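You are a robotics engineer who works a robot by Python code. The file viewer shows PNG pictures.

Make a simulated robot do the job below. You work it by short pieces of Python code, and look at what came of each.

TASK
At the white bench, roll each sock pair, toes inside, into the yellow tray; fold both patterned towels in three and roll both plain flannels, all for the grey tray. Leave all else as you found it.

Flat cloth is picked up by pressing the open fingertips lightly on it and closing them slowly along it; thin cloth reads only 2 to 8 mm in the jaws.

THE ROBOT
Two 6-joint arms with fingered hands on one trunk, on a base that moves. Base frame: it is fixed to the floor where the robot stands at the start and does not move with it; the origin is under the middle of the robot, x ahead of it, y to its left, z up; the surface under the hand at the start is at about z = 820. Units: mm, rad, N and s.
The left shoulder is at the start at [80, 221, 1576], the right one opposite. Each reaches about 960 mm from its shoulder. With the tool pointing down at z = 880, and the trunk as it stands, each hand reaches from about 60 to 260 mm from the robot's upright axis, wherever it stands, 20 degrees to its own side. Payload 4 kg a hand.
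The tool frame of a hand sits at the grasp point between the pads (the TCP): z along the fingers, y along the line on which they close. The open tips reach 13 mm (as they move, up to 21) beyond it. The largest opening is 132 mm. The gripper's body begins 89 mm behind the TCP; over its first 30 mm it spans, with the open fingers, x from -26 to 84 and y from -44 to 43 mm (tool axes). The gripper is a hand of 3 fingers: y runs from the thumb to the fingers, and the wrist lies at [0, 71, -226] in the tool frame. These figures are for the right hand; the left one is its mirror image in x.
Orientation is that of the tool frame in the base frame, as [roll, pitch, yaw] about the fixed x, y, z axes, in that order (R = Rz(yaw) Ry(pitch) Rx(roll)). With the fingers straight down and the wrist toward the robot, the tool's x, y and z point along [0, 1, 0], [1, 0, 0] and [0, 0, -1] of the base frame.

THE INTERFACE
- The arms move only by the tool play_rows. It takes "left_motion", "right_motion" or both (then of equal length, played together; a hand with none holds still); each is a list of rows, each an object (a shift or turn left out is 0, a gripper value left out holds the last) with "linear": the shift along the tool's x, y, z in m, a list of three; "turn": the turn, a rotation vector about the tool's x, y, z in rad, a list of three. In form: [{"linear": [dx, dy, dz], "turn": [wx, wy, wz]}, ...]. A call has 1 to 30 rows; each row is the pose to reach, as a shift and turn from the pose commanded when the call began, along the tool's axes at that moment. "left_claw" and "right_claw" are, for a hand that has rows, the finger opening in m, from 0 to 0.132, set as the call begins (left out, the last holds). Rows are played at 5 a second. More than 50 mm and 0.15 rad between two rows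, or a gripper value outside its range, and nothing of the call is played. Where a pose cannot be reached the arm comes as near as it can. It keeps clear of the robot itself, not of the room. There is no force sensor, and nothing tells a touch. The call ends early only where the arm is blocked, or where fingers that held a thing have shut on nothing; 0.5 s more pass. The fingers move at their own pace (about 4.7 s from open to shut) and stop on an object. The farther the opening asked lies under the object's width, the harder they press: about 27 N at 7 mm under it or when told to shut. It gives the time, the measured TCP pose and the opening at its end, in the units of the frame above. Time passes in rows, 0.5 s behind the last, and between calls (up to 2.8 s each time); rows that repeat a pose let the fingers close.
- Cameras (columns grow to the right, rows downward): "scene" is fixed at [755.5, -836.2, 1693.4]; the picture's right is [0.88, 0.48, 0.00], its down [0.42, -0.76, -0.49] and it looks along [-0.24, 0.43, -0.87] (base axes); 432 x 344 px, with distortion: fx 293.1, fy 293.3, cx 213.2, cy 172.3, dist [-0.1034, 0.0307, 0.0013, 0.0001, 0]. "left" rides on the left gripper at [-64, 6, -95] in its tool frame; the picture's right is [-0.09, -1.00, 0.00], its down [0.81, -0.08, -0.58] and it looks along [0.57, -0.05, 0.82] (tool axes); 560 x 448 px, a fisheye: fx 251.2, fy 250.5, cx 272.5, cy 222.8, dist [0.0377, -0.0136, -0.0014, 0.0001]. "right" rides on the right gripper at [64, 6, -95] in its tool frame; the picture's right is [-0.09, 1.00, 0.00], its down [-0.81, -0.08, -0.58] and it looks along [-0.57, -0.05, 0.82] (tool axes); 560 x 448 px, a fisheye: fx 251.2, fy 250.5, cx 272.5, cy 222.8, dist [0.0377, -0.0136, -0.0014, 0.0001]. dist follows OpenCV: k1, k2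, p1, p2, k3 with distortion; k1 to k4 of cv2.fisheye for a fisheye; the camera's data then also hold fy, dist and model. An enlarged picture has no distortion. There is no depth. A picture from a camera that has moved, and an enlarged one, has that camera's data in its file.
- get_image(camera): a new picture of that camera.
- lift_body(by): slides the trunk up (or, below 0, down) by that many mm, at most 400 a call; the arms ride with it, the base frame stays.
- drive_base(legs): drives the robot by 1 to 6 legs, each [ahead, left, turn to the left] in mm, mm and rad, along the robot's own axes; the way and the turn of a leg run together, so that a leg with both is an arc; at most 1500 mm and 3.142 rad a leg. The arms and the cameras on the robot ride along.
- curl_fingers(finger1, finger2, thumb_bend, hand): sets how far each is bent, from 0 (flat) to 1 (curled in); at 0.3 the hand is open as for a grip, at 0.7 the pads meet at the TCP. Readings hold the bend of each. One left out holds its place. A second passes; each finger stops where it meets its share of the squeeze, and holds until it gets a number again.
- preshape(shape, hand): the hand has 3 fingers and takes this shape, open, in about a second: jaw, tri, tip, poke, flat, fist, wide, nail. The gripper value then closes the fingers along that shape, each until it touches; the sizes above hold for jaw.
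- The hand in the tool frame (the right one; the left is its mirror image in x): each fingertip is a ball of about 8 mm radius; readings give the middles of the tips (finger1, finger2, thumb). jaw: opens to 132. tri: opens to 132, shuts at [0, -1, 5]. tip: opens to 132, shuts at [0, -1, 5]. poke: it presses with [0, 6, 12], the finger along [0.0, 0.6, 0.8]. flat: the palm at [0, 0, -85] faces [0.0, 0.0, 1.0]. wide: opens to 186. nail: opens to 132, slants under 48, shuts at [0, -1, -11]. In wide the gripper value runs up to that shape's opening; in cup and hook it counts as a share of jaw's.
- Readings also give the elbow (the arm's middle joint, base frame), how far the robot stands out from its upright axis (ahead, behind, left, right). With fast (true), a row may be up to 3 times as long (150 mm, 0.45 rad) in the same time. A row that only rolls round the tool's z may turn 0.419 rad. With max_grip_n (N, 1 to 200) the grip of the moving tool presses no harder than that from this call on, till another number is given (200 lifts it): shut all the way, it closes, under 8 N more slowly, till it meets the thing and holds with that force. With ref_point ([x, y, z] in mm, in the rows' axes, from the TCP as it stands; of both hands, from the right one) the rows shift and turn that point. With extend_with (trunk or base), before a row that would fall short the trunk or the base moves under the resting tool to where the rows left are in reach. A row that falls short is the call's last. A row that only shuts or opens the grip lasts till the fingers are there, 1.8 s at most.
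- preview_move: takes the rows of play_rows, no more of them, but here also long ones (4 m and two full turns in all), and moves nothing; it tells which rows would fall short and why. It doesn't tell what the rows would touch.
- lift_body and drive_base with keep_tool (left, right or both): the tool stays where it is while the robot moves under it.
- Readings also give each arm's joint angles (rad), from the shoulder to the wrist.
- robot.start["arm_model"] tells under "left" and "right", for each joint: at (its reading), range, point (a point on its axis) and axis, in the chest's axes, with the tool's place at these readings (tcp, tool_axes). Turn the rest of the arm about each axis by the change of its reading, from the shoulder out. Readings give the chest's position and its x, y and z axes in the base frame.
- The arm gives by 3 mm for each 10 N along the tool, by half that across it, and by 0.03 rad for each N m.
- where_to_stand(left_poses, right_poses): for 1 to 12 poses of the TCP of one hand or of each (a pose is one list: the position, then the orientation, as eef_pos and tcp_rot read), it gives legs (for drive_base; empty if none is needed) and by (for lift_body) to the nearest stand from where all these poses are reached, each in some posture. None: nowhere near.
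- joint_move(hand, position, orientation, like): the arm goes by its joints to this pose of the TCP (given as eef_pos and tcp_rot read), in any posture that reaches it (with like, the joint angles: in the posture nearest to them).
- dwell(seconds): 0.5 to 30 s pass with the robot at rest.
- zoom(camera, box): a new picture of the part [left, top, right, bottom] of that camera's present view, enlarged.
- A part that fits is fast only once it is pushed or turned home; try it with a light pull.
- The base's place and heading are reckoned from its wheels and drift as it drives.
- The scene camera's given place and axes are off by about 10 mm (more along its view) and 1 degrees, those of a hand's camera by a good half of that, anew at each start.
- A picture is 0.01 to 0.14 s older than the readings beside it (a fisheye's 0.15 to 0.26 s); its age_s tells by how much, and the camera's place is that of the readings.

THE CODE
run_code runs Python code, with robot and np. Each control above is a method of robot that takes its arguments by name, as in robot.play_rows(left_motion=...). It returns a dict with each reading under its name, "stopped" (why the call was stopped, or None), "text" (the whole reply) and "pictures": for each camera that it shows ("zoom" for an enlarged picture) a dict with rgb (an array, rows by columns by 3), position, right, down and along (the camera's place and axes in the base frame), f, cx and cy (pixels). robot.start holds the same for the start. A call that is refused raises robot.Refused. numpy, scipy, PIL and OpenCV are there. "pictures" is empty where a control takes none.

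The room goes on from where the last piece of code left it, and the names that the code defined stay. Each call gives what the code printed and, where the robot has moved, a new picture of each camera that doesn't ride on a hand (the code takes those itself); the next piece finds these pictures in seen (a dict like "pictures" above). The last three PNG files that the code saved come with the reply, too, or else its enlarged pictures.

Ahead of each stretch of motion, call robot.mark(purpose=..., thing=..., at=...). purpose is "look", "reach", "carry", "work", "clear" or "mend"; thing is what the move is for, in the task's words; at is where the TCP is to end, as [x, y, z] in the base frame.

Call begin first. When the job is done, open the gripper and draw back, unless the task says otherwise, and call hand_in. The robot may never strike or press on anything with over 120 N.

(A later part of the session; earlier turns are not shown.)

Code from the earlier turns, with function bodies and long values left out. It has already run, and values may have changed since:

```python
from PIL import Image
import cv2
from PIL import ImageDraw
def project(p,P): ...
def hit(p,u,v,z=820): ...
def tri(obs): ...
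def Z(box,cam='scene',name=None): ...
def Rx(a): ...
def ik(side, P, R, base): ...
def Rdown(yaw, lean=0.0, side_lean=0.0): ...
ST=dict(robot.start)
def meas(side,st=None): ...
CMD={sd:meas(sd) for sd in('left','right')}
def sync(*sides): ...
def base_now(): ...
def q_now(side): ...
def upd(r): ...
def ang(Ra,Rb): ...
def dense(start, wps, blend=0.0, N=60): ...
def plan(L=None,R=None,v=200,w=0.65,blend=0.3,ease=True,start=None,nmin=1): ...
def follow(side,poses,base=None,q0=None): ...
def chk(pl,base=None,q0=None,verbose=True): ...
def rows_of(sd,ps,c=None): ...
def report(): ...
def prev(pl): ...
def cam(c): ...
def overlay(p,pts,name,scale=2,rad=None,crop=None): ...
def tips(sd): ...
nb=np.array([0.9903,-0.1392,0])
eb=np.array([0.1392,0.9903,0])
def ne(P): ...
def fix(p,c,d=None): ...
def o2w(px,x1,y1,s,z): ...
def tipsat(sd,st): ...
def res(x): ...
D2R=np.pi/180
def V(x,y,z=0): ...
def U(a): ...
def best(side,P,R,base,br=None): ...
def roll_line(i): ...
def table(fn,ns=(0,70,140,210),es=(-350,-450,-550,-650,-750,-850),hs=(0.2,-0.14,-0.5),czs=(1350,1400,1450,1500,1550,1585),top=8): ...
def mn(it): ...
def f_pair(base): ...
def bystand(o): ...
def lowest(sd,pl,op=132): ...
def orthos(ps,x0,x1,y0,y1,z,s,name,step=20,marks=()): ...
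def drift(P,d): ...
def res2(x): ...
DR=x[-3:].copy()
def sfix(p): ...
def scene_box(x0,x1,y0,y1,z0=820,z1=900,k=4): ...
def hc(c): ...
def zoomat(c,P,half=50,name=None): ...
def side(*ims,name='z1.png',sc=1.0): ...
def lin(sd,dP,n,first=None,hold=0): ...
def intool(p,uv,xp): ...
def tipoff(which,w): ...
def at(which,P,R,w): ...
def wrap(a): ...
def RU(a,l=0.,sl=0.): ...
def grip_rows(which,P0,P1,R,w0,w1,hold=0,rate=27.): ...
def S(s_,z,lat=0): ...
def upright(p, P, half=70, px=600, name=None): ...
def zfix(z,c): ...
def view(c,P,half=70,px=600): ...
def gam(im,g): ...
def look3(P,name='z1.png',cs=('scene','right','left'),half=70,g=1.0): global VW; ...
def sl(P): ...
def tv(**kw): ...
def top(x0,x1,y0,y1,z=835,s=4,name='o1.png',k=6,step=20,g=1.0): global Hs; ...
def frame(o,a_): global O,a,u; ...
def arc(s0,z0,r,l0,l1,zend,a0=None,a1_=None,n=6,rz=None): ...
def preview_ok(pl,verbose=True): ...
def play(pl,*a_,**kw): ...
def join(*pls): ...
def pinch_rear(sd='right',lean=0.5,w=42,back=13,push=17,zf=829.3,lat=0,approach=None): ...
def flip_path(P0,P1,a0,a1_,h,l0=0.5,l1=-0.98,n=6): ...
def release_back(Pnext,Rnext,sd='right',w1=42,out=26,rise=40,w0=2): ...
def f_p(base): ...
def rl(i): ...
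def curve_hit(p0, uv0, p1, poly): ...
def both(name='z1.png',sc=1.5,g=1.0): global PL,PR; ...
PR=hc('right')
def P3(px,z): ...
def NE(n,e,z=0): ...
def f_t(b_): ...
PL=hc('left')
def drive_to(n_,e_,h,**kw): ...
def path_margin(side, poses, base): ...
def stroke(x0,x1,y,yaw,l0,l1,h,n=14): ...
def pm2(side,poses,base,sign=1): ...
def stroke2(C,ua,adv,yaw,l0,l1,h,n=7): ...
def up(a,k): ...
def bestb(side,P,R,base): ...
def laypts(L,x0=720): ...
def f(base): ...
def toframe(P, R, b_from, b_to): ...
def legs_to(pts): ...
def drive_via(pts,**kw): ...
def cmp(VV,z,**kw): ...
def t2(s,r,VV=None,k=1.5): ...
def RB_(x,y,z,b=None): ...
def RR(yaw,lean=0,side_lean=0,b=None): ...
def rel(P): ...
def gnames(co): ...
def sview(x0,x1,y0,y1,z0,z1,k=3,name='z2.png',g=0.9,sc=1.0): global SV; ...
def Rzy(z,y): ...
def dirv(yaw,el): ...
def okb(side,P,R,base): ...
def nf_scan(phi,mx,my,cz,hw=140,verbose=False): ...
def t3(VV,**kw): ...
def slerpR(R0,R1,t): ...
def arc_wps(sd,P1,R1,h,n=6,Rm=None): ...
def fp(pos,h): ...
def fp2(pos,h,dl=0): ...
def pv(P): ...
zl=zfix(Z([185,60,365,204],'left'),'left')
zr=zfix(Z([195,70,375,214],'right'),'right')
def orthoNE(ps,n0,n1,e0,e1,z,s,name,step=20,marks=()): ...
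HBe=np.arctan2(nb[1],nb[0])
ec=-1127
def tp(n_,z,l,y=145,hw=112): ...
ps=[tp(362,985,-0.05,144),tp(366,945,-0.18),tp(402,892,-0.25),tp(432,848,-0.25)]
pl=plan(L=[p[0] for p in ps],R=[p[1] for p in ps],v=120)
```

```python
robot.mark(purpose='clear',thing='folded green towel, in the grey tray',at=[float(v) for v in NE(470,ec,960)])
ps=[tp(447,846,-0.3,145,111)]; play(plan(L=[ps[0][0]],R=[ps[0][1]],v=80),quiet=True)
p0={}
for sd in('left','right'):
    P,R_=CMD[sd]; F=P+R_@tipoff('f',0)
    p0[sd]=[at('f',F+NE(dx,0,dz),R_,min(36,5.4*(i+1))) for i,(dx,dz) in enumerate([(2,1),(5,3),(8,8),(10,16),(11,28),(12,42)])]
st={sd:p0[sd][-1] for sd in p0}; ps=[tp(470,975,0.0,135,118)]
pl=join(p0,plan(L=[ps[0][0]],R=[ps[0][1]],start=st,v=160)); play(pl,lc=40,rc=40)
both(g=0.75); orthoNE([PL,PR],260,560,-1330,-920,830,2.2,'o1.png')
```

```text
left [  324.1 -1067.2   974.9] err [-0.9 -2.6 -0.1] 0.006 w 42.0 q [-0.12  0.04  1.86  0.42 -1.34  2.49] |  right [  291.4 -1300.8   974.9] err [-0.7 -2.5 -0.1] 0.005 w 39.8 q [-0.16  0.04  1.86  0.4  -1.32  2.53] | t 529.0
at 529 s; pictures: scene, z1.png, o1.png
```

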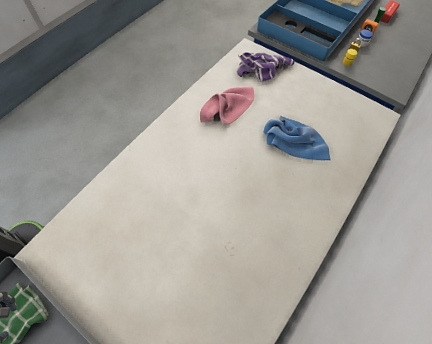

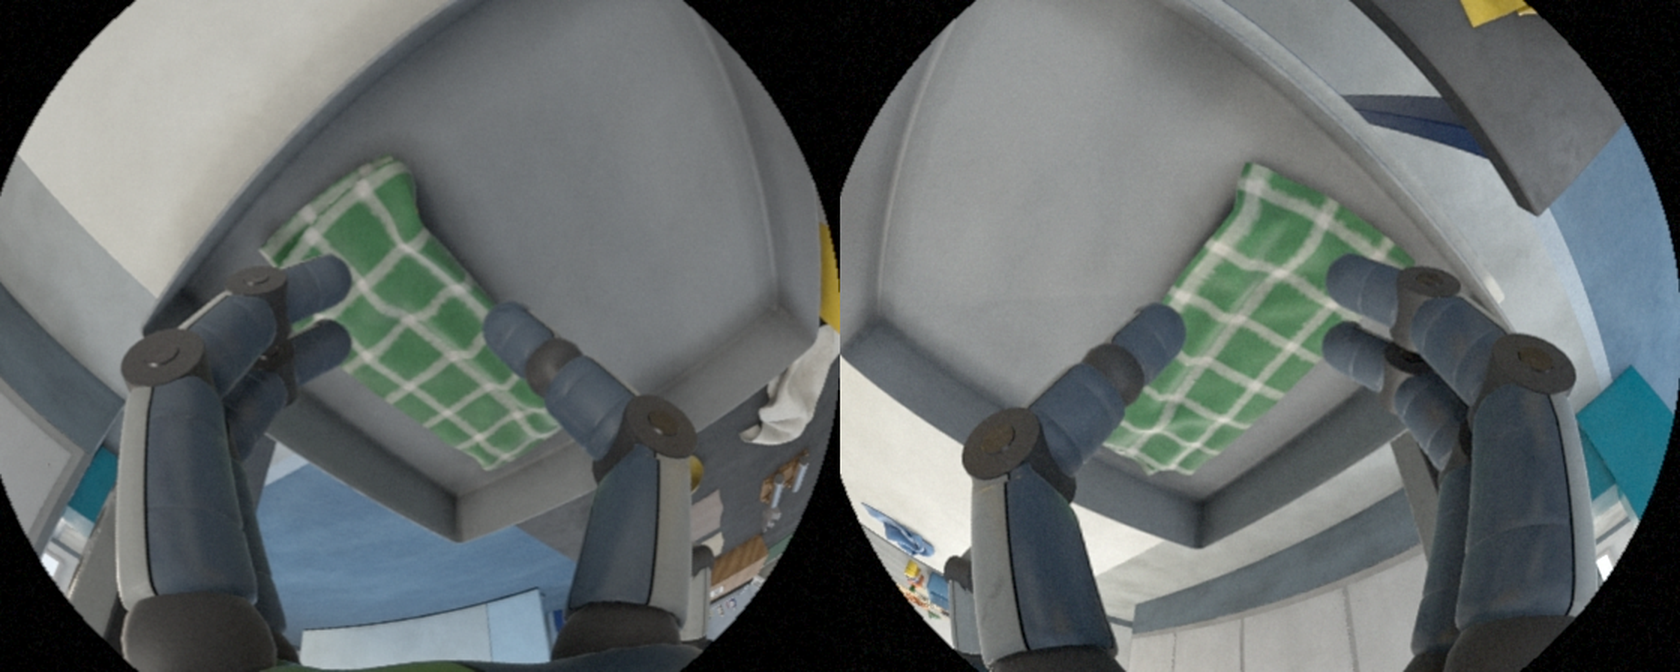

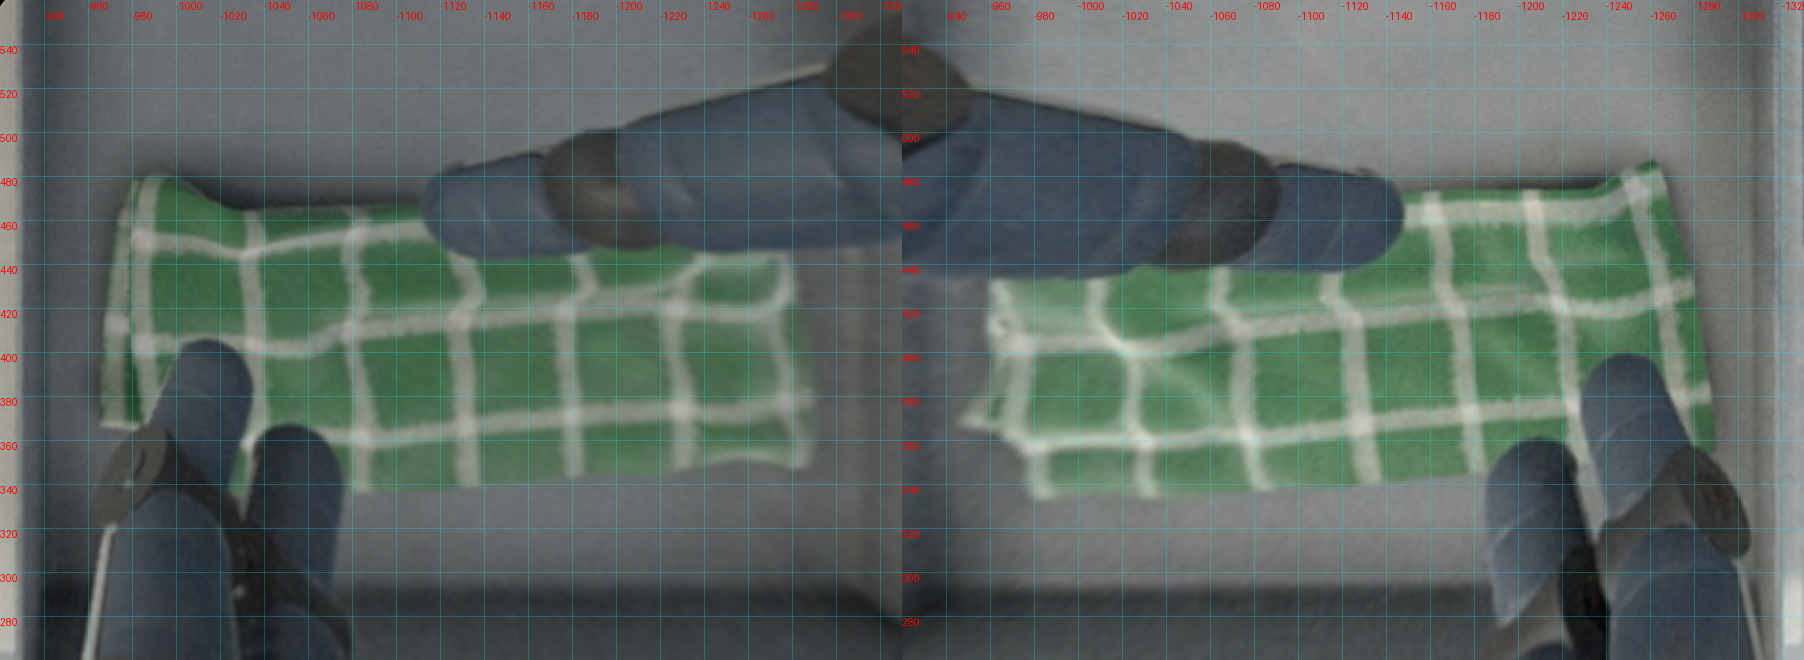

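```python
v1=view('left',NE(420,-985,832),95); v2_=view('right',NE(420,-1265,832),95)
s_=sfix(Z([0,272,90,344],'scene')); side(gam(v1['rgb'],0.7),gam(v2_['rgb'],0.7),np.array(Image.fromarray(gam(s_['rgb'],0.7)).resize((750,600),Image.LANCZOS)),name='z1.png')
```

```text
at 529 s; pictures: z1.png
```

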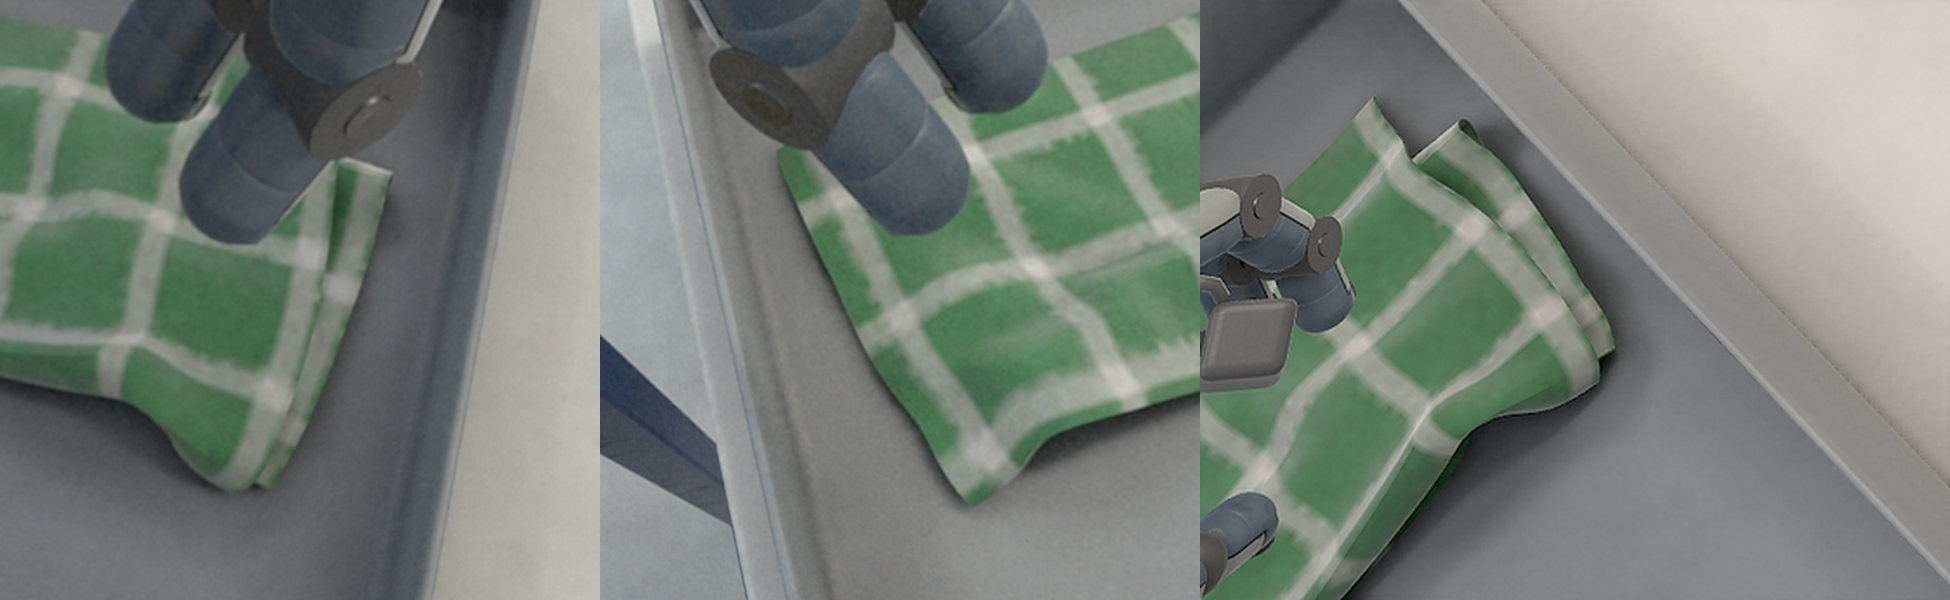

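```python
import inspect
p=robot.get_image(camera='scene')['pictures']['scene']
Image.fromarray(up(p['rgb'],2.5)).save('z1.png')
sview(300,620,10,300,820,880,k=4,name='z2.png')
SVp=SV
sview(300,900,-280,60,820,880,k=3,name='z3.png')
print(ST['time'], DR)
```

```text
(366, 461, 3)
(420, 587, 3)
529.0 [-0.88335607  2.71194421  0.00841393]
at 529 s; pictures: z1.png, z2.png, z3.png
```

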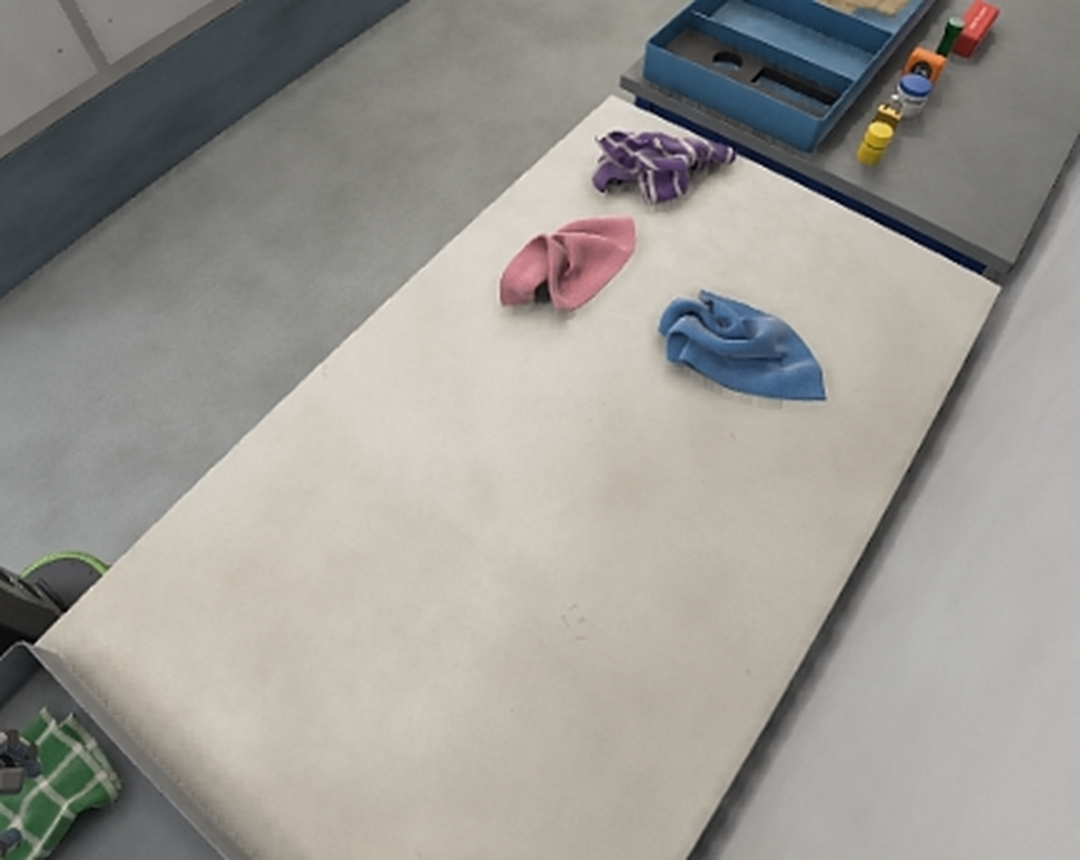

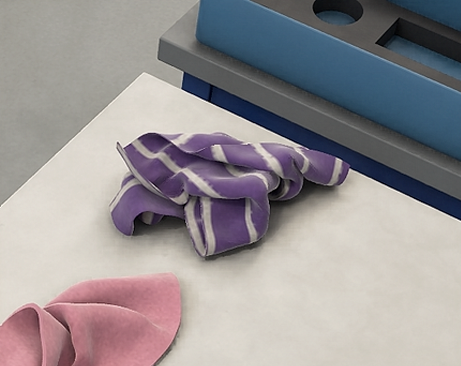

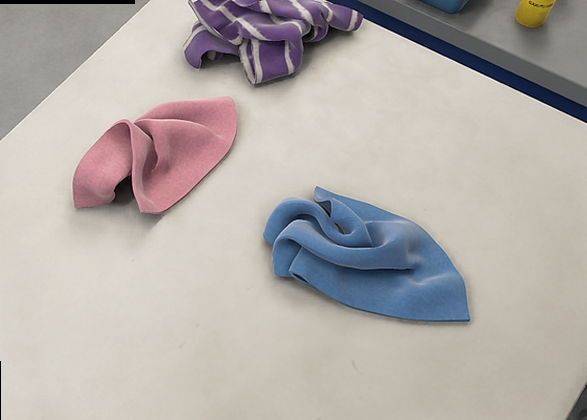

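```python
sview(320,590,30,280,820,880,k=6,name='z1.png',g=0.7,sc=2.0)
SVp=SV
print(ne(V(335,165)),ne(V(400,45)),ne(V(565,230)))
print(ST.keys())
print({k:ST[k] for k in ST if 'stand' in k or 'out' in k})
```

```text
(427, 538, 3)
[309. 210.] [390. 100.] [528. 306.]
dict_keys(['stopped', 'text', 'time', 'left_eef_pos', 'left_tcp_rot', 'left_width', 'left_shape', 'left_bend', 'left_fingertips', 'left_joint angles', 'left_elbow', 'right_eef_pos', 'right_tcp_rot', 'right_width', 'right_shape', 'right_bend', 'right_fingertips', 'right_joint angles', 'right_elbow', 'trunk travel left (down, up)', 'robot x, y, heading', 'stands out', 'chest position', 'chest axes', 'pictures', 'arm_model', 'right hand out of reach, approached as far as the arm can', "right joints allow a turn about the tool's z of", "left joints allow a turn about the tool's z of", 'left hand out of reach, approached as far as the arm can'])
{'stands out': [580.0, 290.0, 300.0, 300.0], 'right hand out of reach, approached as far as the arm can': 'row 2 (row 2: joint 5 at its end (1 is at the shoulder); short by 19.0 mm and 0.0 rad)', "right joints allow a turn about the tool's z of": [0.349, -1.222], "left joints allow a turn about the tool's z of": [1.222, -0.349], 'left hand out of reach, approached as far as the arm can': "row 2 (row 2: the arm would meet the robot's body; short by 16.0 mm and 0.035 rad)"}
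at 529 s; pictures: z1.png
```

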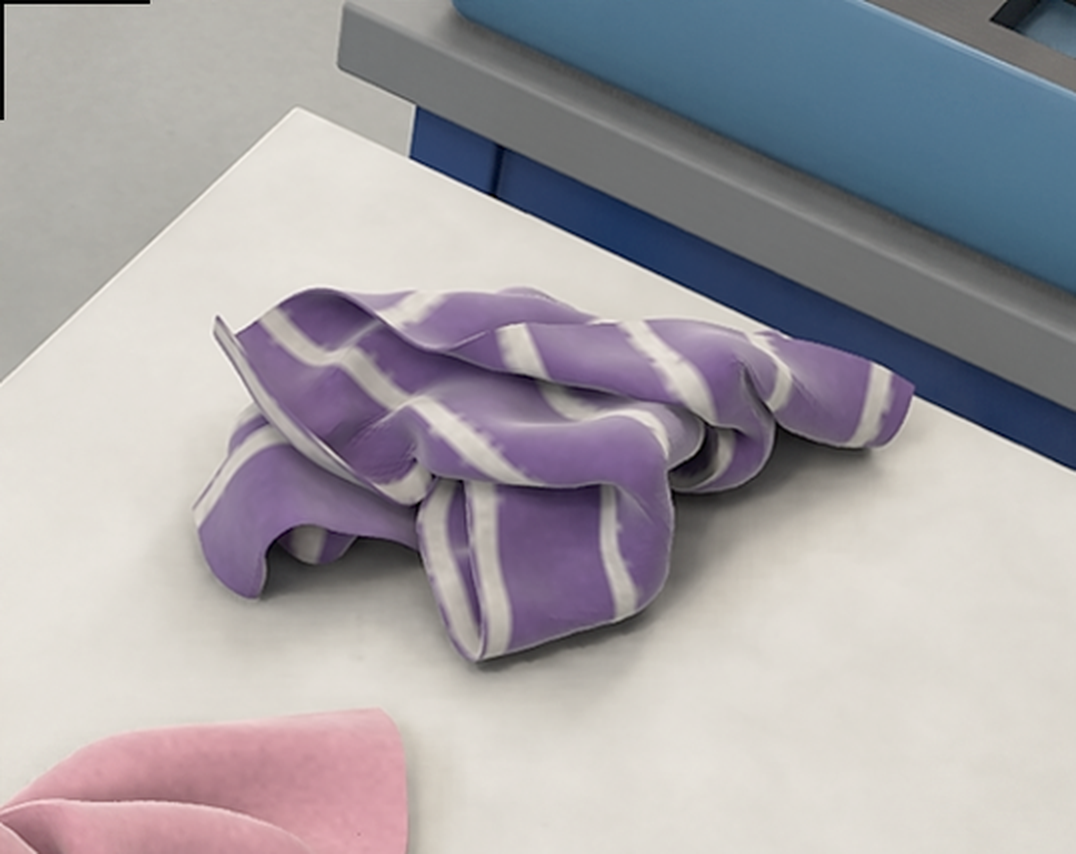

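```python
robot.mark(purpose='reach',thing='purple striped towel',at=[345,150,900])
drive_via([(-40,-100,0.06)])
print(CMD['left'][0],CMD['right'][0])
both('z1.png',0.8)
sview(300,620,10,300,820,880,k=5,name='z2.png',g=0.75,sc=1.5)
```

```text
drive None [-44.0, -64.4, 0.054] [-35. -70.] 534.4
[465.8  92.4 975. ] [ 478.6 -142.4  975.3]
(404, 520, 3)
at 534 s; pictures: scene, z1.png, z2.png
```

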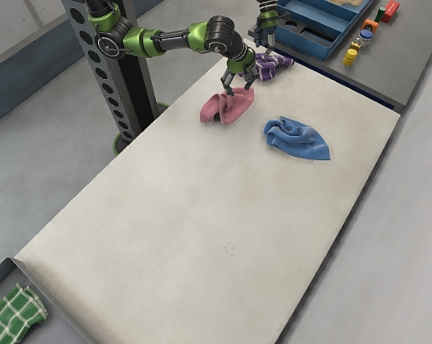

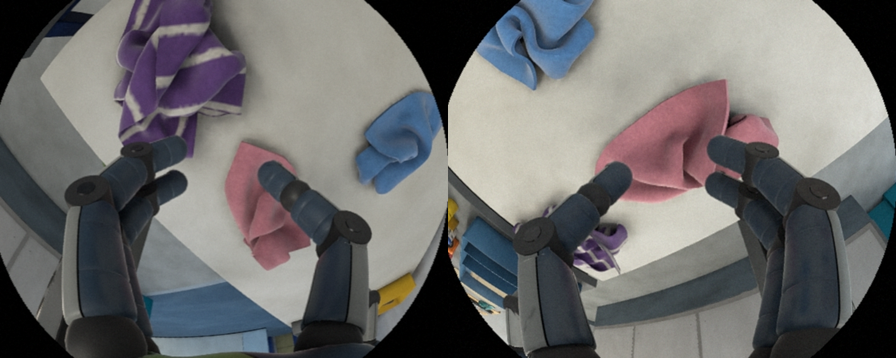

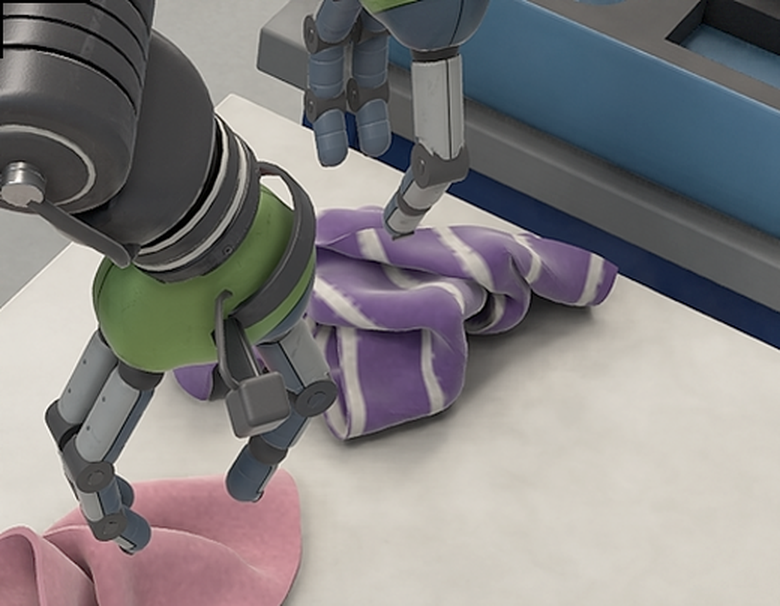

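```python
look3(V(628,-70,830),'z1.png',half=60,g=0.8)
VW1=VW
look3(V(370,130,860),'z2.png',cs=('right','left'),half=110,g=0.7)
VW2=VW
```

```text
at 534 s; pictures: z1.png, z2.png
```

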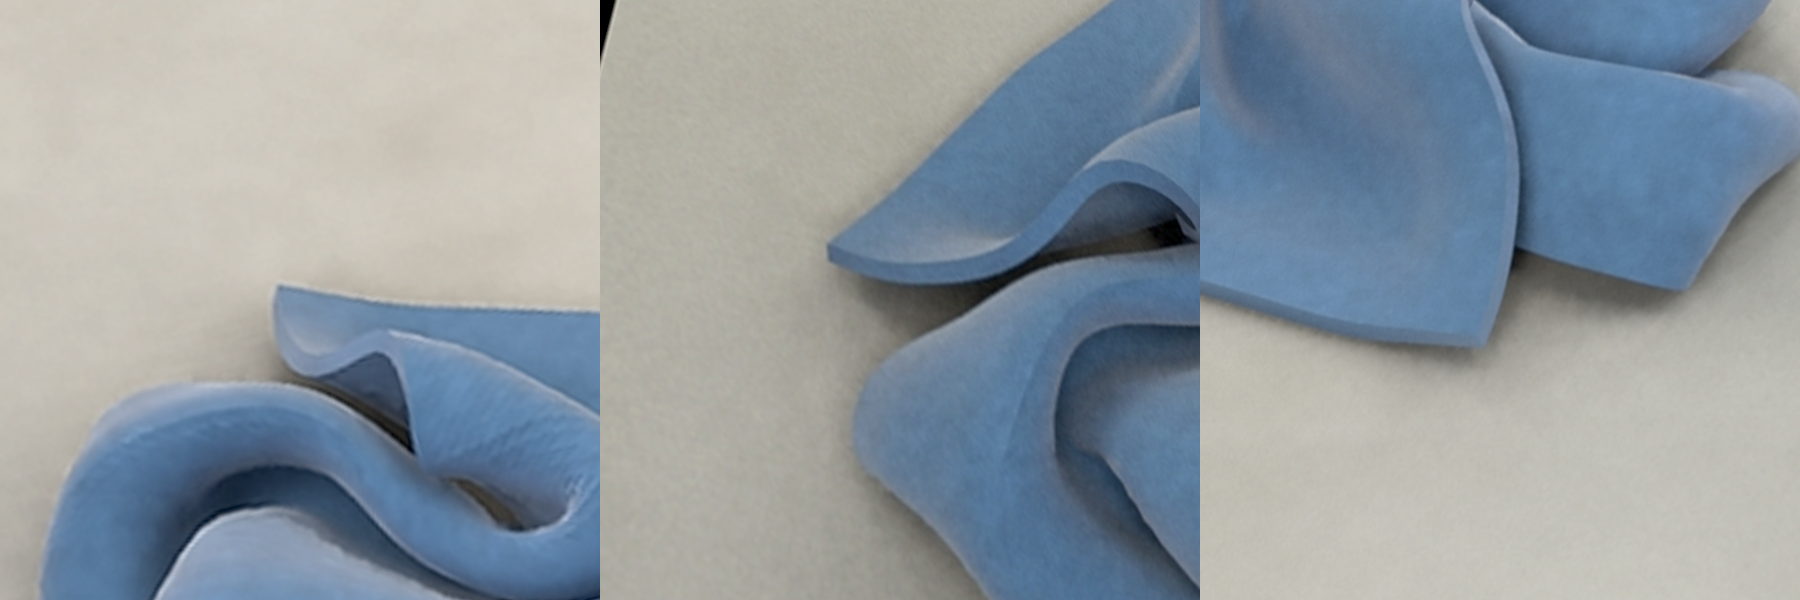

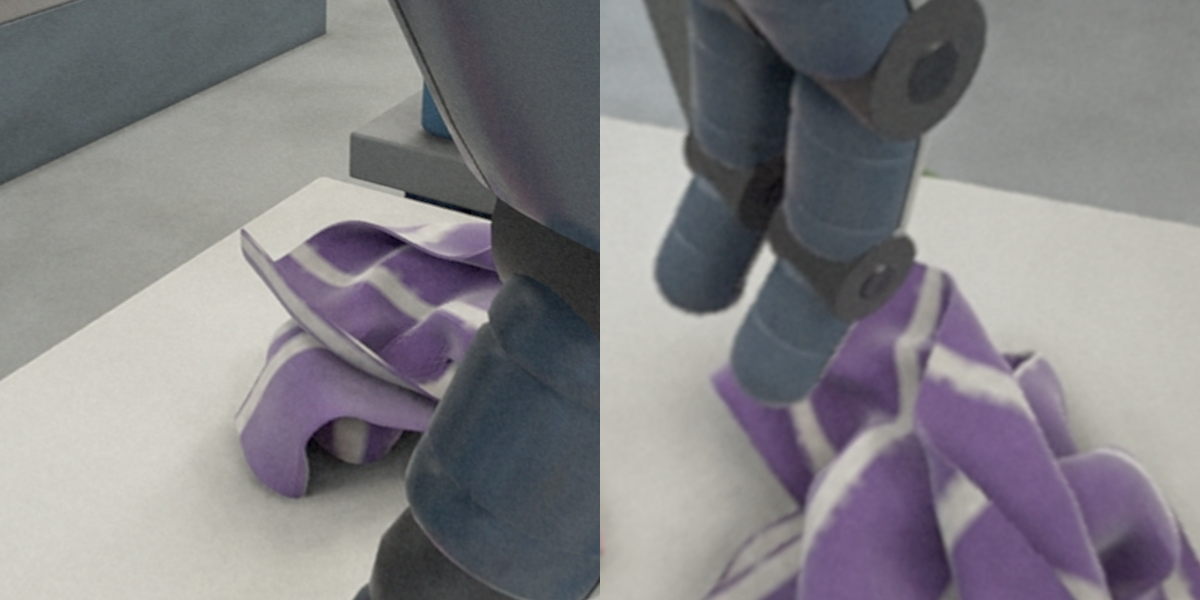

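```python
X=cmp(VW1,840,scene=(280,286),right=(829,243),left=(1483,338))
Xh,_=t3(VW1,right=(829,243),left=(1483,338))
d=Xh-hit(VW1['scene'],280,286,Xh[2]); print(d)
p=hc('left'); Image.fromarray(up(gam(p['rgb'],0.7),2)).save('z1.png')
PLp=p
orthos([p],300,600,0,300,z=850,s=3,name='z2.png')
```

```text
scene [625.1 -75.9 840. ]
   right [622.4 -55.6 840. ]
   left [620.  -50.5 840. ]
   hands [623.  -53.9 836.4] [1. 1.]
   all [624.3 -57.9 830. ] [7.1 7.  1. ]
[-1.54469851 18.82560671 -0.        ]
at 534 s; pictures: z1.png, z2.png
```

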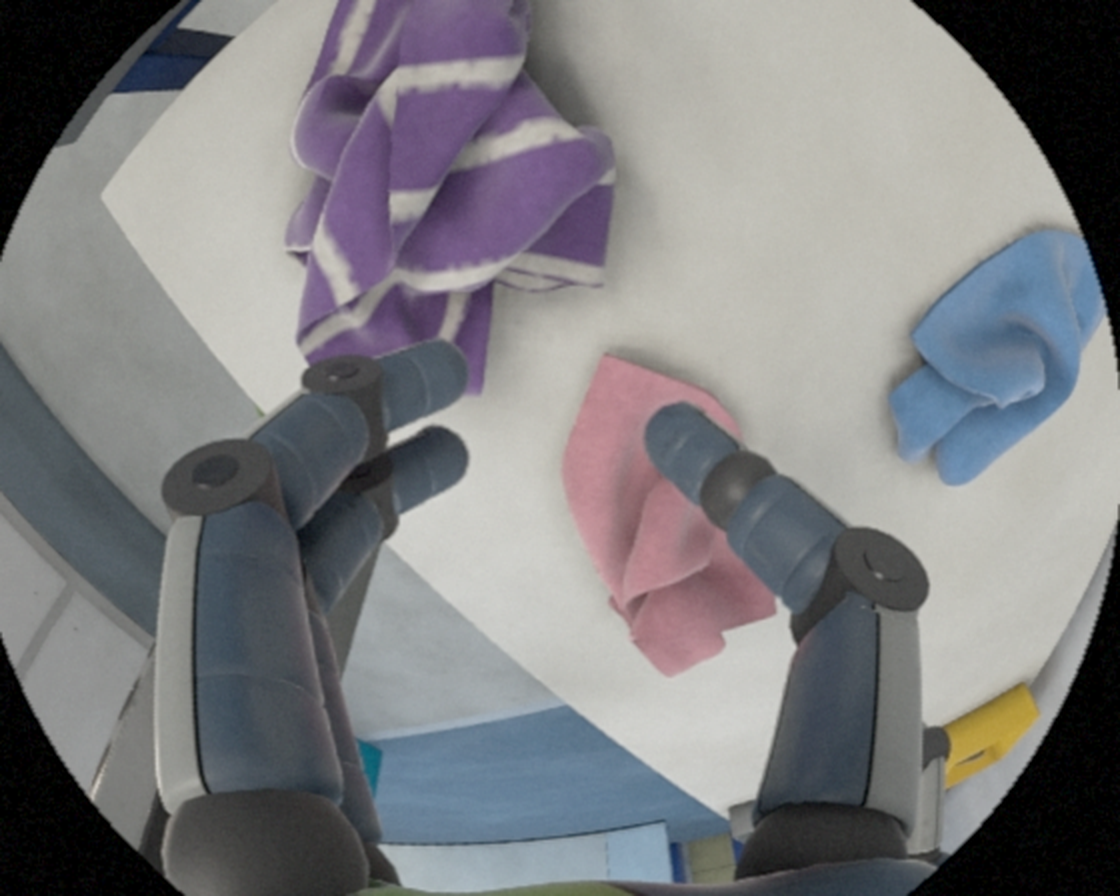

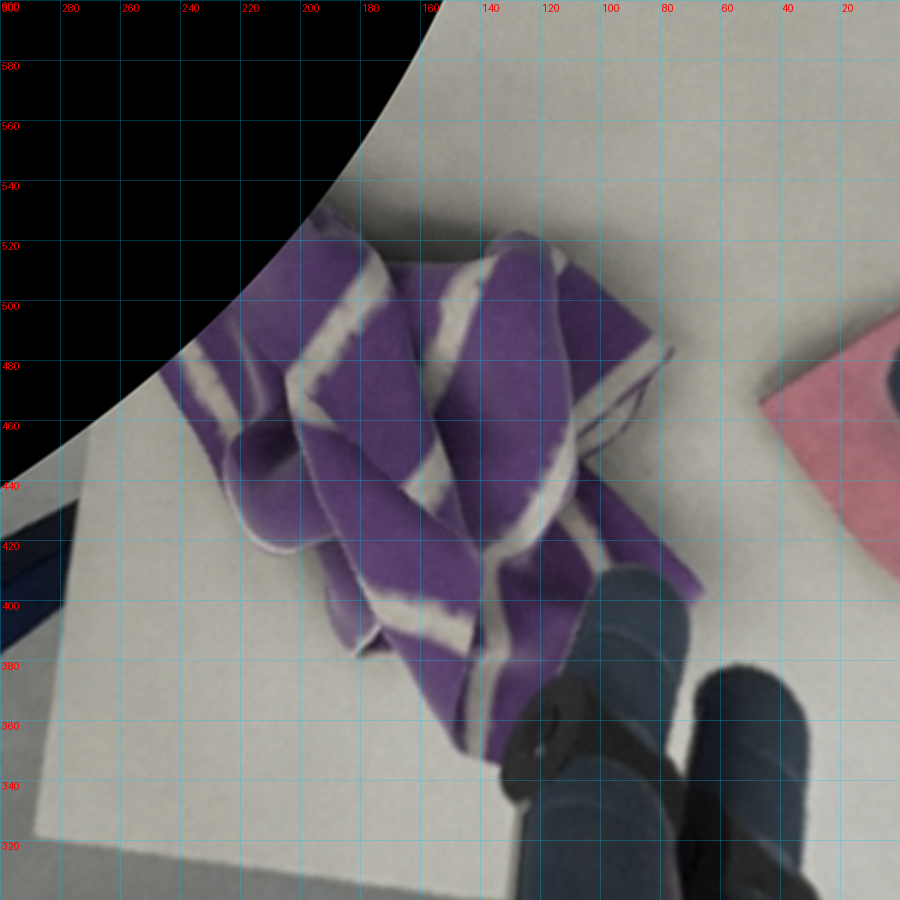

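```python
DR[:2]+=d[:2]
SVo=dict(SVp); SVo['position']=SVp['position']+np.r_[d[:2],0]
def T2(*obs):
    X,e=tri(list(obs)); return X.round(1),np.round(e,1)
print('raised corner',T2((SVo,218/2,318/2),(VW2['right'],243,231)))
print('kink',T2((SVo,242/2,336/2),(VW2['right'],273,263)))
print('low corner',T2((SVo,255/2,598/2),(VW2['right'],303,497),(VW2['left'],113,376)))
print('low left',T2((SVo,194/2,512/2),(VW2['right'],236,420)))
print('arch top',T2((SVo,320/2,289/2),(VW2['right'],352,221)))
print('edge valley',T2((SVo,410/2,500/2),(VW2['right'],432,398)))
print('loop bottom',T2((SVo,480/2,660/2),(PLp,604/2,287/2)))
for z in (860,880,900,920): 
    P=hit(SVo,109,159,z); print(z,P.round(),(project(PLp,P)*2).round(),project(VW2['right'],P).round())
look3(V(380,110,850),'z1.png',cs=('left',),half=60,g=0.7)
```

```text
raised corner (array([354.5, 118.5, 890.2]), array([0.9, 0.9]))
kink (array([353.4, 142.9, 865.3]), array([0.8, 0.8]))
low corner (array([401. ,  61.5, 834.4]), array([1. , 4.2, 4.7]))
low left (array([357.3, 104.1, 819.5]), array([1.2, 1.2]))
arch top (array([374.2, 164.3, 877.7]), array([1.3, 1.3]))
edge valley (array([419.5, 148.5, 818.4]), array([2.1, 2.1]))
loop bottom (array([482.5,  69.7, 836.7]), array([0.3, 0.3]))
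860 [340. 154. 860.] [266. 351.] [257. 255.]
880 [350. 131. 880.] [294. 391.] [251. 239.]
900 [360. 108. 900.] [327. 437.] [244. 220.]
920 [370.  85. 920.] [368. 490.] [236. 197.]
at 534 s; pictures: z1.png
```

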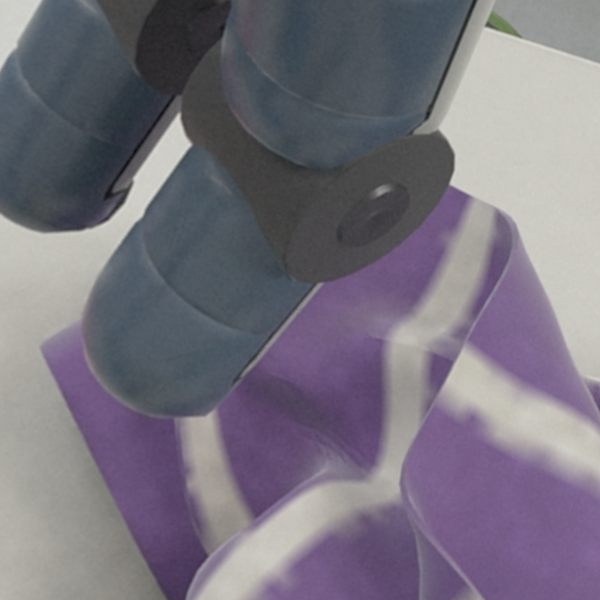

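```python
robot.mark(purpose='reach',thing='purple striped towel',at=[352,122,885])
pl=plan(L=[(V(340,112,955),Rdown(80*D2R,-0.3))]); chk(pl)
play(pl,lc=0.05)
look3(V(360,125,875),'z1.png',half=60,g=0.7)
```

```text
left rows 11 min margin 0.15 at 10 [-0.21 -0.14  2.02  0.42 -1.86  1.68] end [-0.21 -0.14  2.02  0.42 -1.86  1.68] max dq 0.10 elbow zmin 1123
  left [340.4 109.7 955.2] err [ 0.4 -2.3  0.2] 0.005 w 0.0 q [-0.21 -0.14  2.03  0.41 -1.87  1.68] |  right [ 478.8 -145.   975. ] err [ 0.2 -2.6 -0.3] 0.002 w 39.8 q [-0.16  0.04  1.85  0.4  -1.32  2.53] | t 537.2
at 537 s; pictures: scene, z1.png
```

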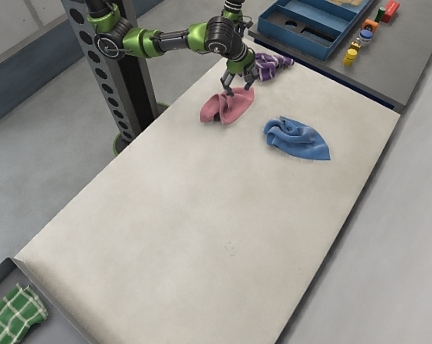

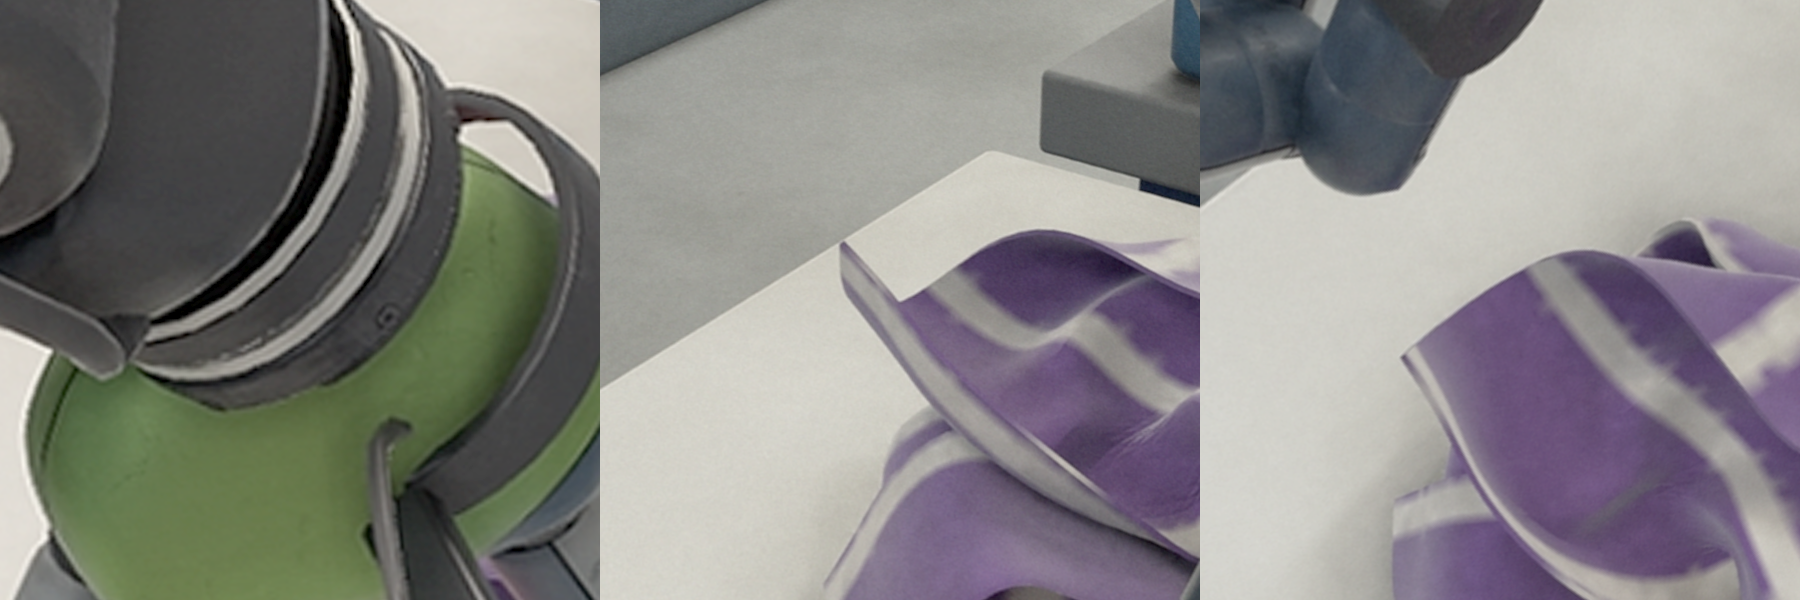

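```python
print(ST['robot x, y, heading'])
print('corner',t3(VW,right=(843,241),left=(1402,356)), T2((SVo,218/2,318/2),(VW['left'],202,356)))
print('stripe2 at edge',t3(VW,right=(943,274),left=(1535,258)))
print('stripe2 crossing',t3(VW,right=(1050,333),left=(1650,375)))
print('low corner stripe',t3(VW,right=(826,588),left=(1394,500)))
p=hc('left'); Image.fromarray(up(gam(p['rgb'],0.7),2)).save('z1.png')
orthos([p],300,560,20,260,z=860,s=3.5,name='z2.png')
```

```text
[-44.1, -64.8, 0.054]
corner (array([360. , 100.6, 899. ]), array([0.8, 0.8])) (array([362.7,  99.3, 907.7]), array([1.2, 1.2]))
stripe2 at edge (array([361.7, 136.9, 875.9]), array([1.9, 1.9]))
stripe2 crossing (array([391.2, 132.1, 871.9]), array([1.3, 1.3]))
low corner stripe (array([364.3,  83.4, 833. ]), array([1.2, 1.2]))
at 537 s; pictures: z1.png, z2.png
```

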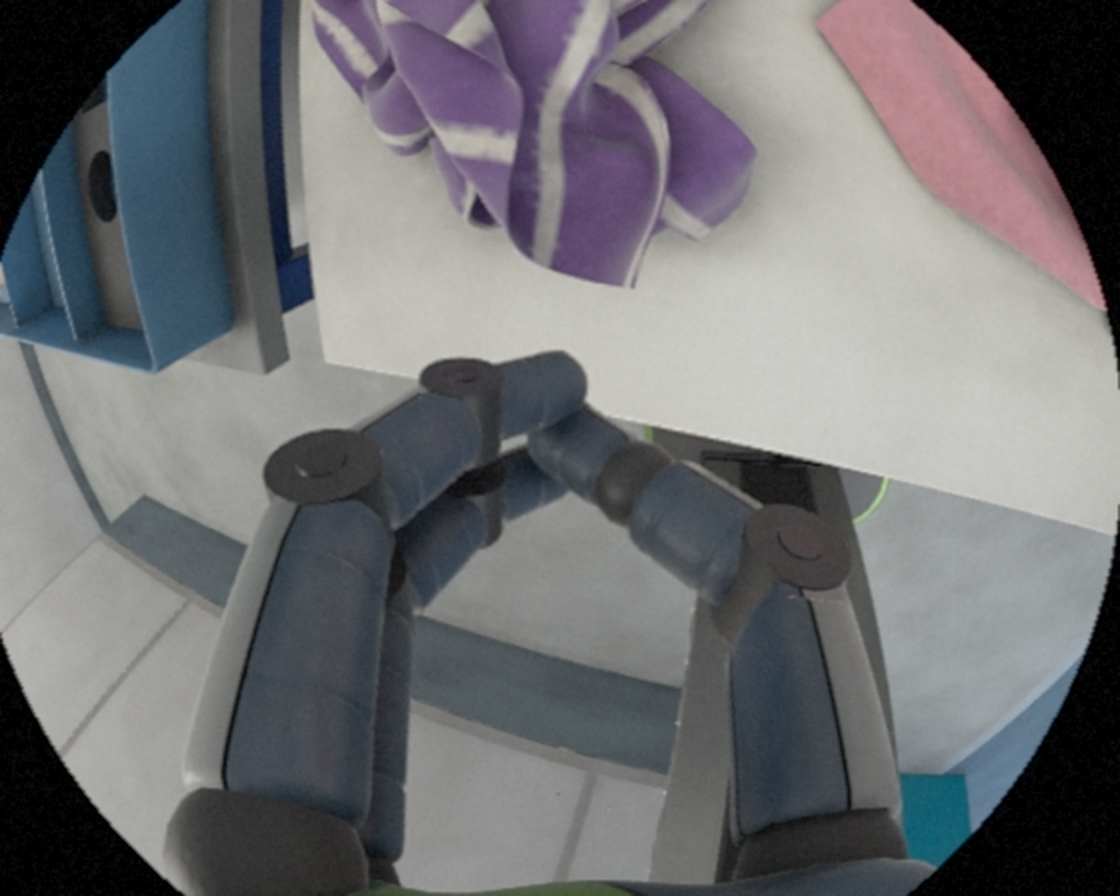

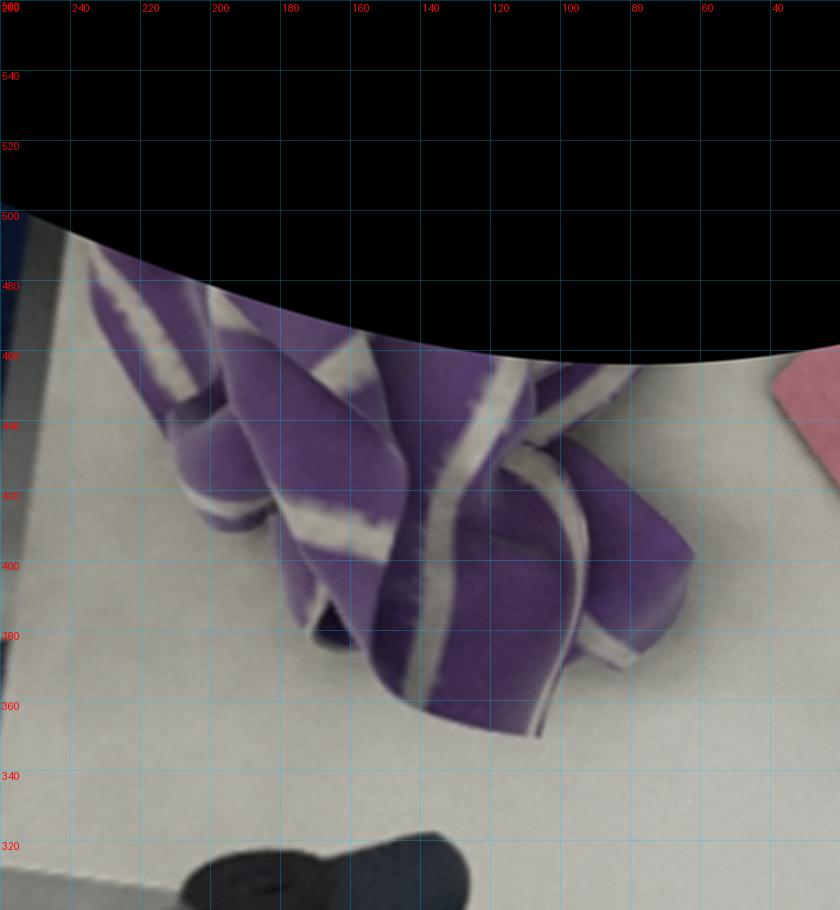

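```python
def curve3(pa,ptsa,pb,ptsb):
    ptsb=np.array(ptsb,float); t=np.linspace(0,len(ptsb)-1,200); B=np.c_[np.interp(t,range(len(ptsb)),ptsb[:,0]),np.interp(t,range(len(ptsb)),ptsb[:,1])]
    out=[]
    for u_,v_ in ptsa:
        r=[tri([(pa,u_%600,v_),(pb,b[0]%600,b[1])]) for b in B]; i=int(np.argmin([np.sum(x[1]) for x in r])); out.append(r[i][0]); print(np.round(r[i][0],1),np.round(r[i][1],1),i)
    return np.array(out)
print('short edge')
E1=curve3(VW['left'],[(1402,356),(1425,395),(1450,440),(1490,505),(1540,555)],VW['right'],[(843,241),(880,285),(915,330),(960,385),(1020,435),(1090,490),(1150,525),(1195,555)])
print('long edge')
E2=curve3(VW['left'],[(1430,328),(1470,297),(1535,258),(1600,251)],VW['right'],[(843,241),(870,272),(900,301),(943,274),(1000,240),(1040,230),(1100,238)])
```

```text
short edge
[360.  100.6 899. ] [0.8 0.8] 0
[366.1  98.  897. ] [0. 0.] 14
[373.6  95.4 892.6] [0. 0.] 37
[385.2  92.  884.7] [0.1 0.1] 72
[397.1  91.7 876.3] [0.1 0.1] 103
long edge
[358.1 108.1 893.5] [0. 0.] 8
[356.9 119.9 882.1] [0. 0.] 37
[359.2 137.5 872.1] [0. 0.] 85
[369.9 144.1 880.1] [0.1 0.1] 124
at 537 s; pictures: none, as the robot has not moved
```

```python
bs=(*ST['robot x, y, heading'],ST['chest position'][2]); print(bs)
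Pp=V(369,104,882)
for yaw in (60,70,80,90):
    for ln in (-0.2,-0.4,-0.6):
        row=[]
        for sl_ in (0,0.25,0.5,0.8):
            R_=Rdown(yaw*D2R,ln,sl_); P_,_=at('c',Pp,R_,0)
            m=bestb('left',P_,R_,bs); row.append('%.2f'%m[0] if m is not None and m[0] is not None else '--')
        print(yaw,ln,row)
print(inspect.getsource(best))
```

```text
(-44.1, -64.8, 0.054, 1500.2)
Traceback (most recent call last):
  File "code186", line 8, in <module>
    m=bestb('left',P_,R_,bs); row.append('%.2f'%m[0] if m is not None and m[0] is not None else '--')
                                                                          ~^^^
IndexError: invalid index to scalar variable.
at 537 s; pictures: none, as the robot has not moved
```

```python
for yaw in (60,70,80,90):
    for ln in (-0.2,-0.4,-0.6):
        row=[]
        for sl_ in (0,0.25,0.5,0.8):
            R_=Rdown(yaw*D2R,ln,sl_); P_,_=at('c',Pp,R_,0)
            row.append('%.2f'%bestb('left',P_,R_,bs))
        print(yaw,ln,row)
```

```text
60 -0.2 ['0.15', '0.30', '0.45', '0.55']
60 -0.4 ['0.25', '0.44', '0.62', '0.70']
60 -0.6 ['0.34', '0.55', '0.63', '0.67']
70 -0.2 ['0.22', '0.41', '0.60', '0.71']
70 -0.4 ['0.30', '0.51', '0.63', '0.68']
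70 -0.6 ['0.36', '0.58', '0.65', '0.65']
80 -0.2 ['0.31', '0.51', '0.64', '0.67']
80 -0.4 ['0.35', '0.57', '0.63', '0.66']
80 -0.6 ['0.38', '0.59', '0.67', '0.67']
90 -0.2 ['0.39', '0.61', '0.63', '0.65']
90 -0.4 ['0.40', '0.62', '0.64', '0.67']
90 -0.6 ['0.39', '0.60', '0.70', '0.70']
at 537 s; pictures: none, as the robot has not moved
```

```python
Rg=Rdown(68*D2R,-0.5,0.25); print(Rg.T.round(2))
Pg,_=at('c',Pp+V(1,0,-1),Rg,0)
robot.mark(purpose='reach',thing='purple striped towel',at=[float(x) for x in Pg])
pl=plan(L=[(Pg-Rg[:,2]*42,Rg),(Pg,Rg)],v=70); chk(pl); print(len(pl['left']),[p[0].round() for p in pl['left']])
play(pl,lc=30)
look3(Pp,'z1.png',cs=('right','left'),half=55,g=0.7)
```

```text
[[-0.85  0.47 -0.22]
 [ 0.33  0.81  0.48]
 [ 0.4   0.34 -0.85]]
left rows 9 min margin 0.16 at 0 [-0.21 -0.15  2.02  0.4  -1.85  1.65] end [-0.32 -0.25  1.88  0.23 -1.47  1.31] max dq 0.10 elbow zmin 1124
9 [array([341., 111., 953.]), array([342., 107., 947.]), array([345., 100., 938.]), array([349.,  94., 928.]), array([353.,  91., 916.]), array([359.,  95., 905.]), array([364.,  99., 894.]), array([367., 101., 887.]), array([368., 102., 885.])]
  left [367.7 100.  885.9] err [-0.3 -2.3  0.6] 0.002 w 29.5 q [-0.33 -0.25  1.89  0.23 -1.47  1.31] |  right [ 478.5 -145.   975.1] err [-0.1 -2.6 -0.2] 0.002 w 39.8 q [-0.16  0.04  1.85  0.4  -1.32  2.53] | t 539.4
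at 539 s; pictures: scene, z1.png
```

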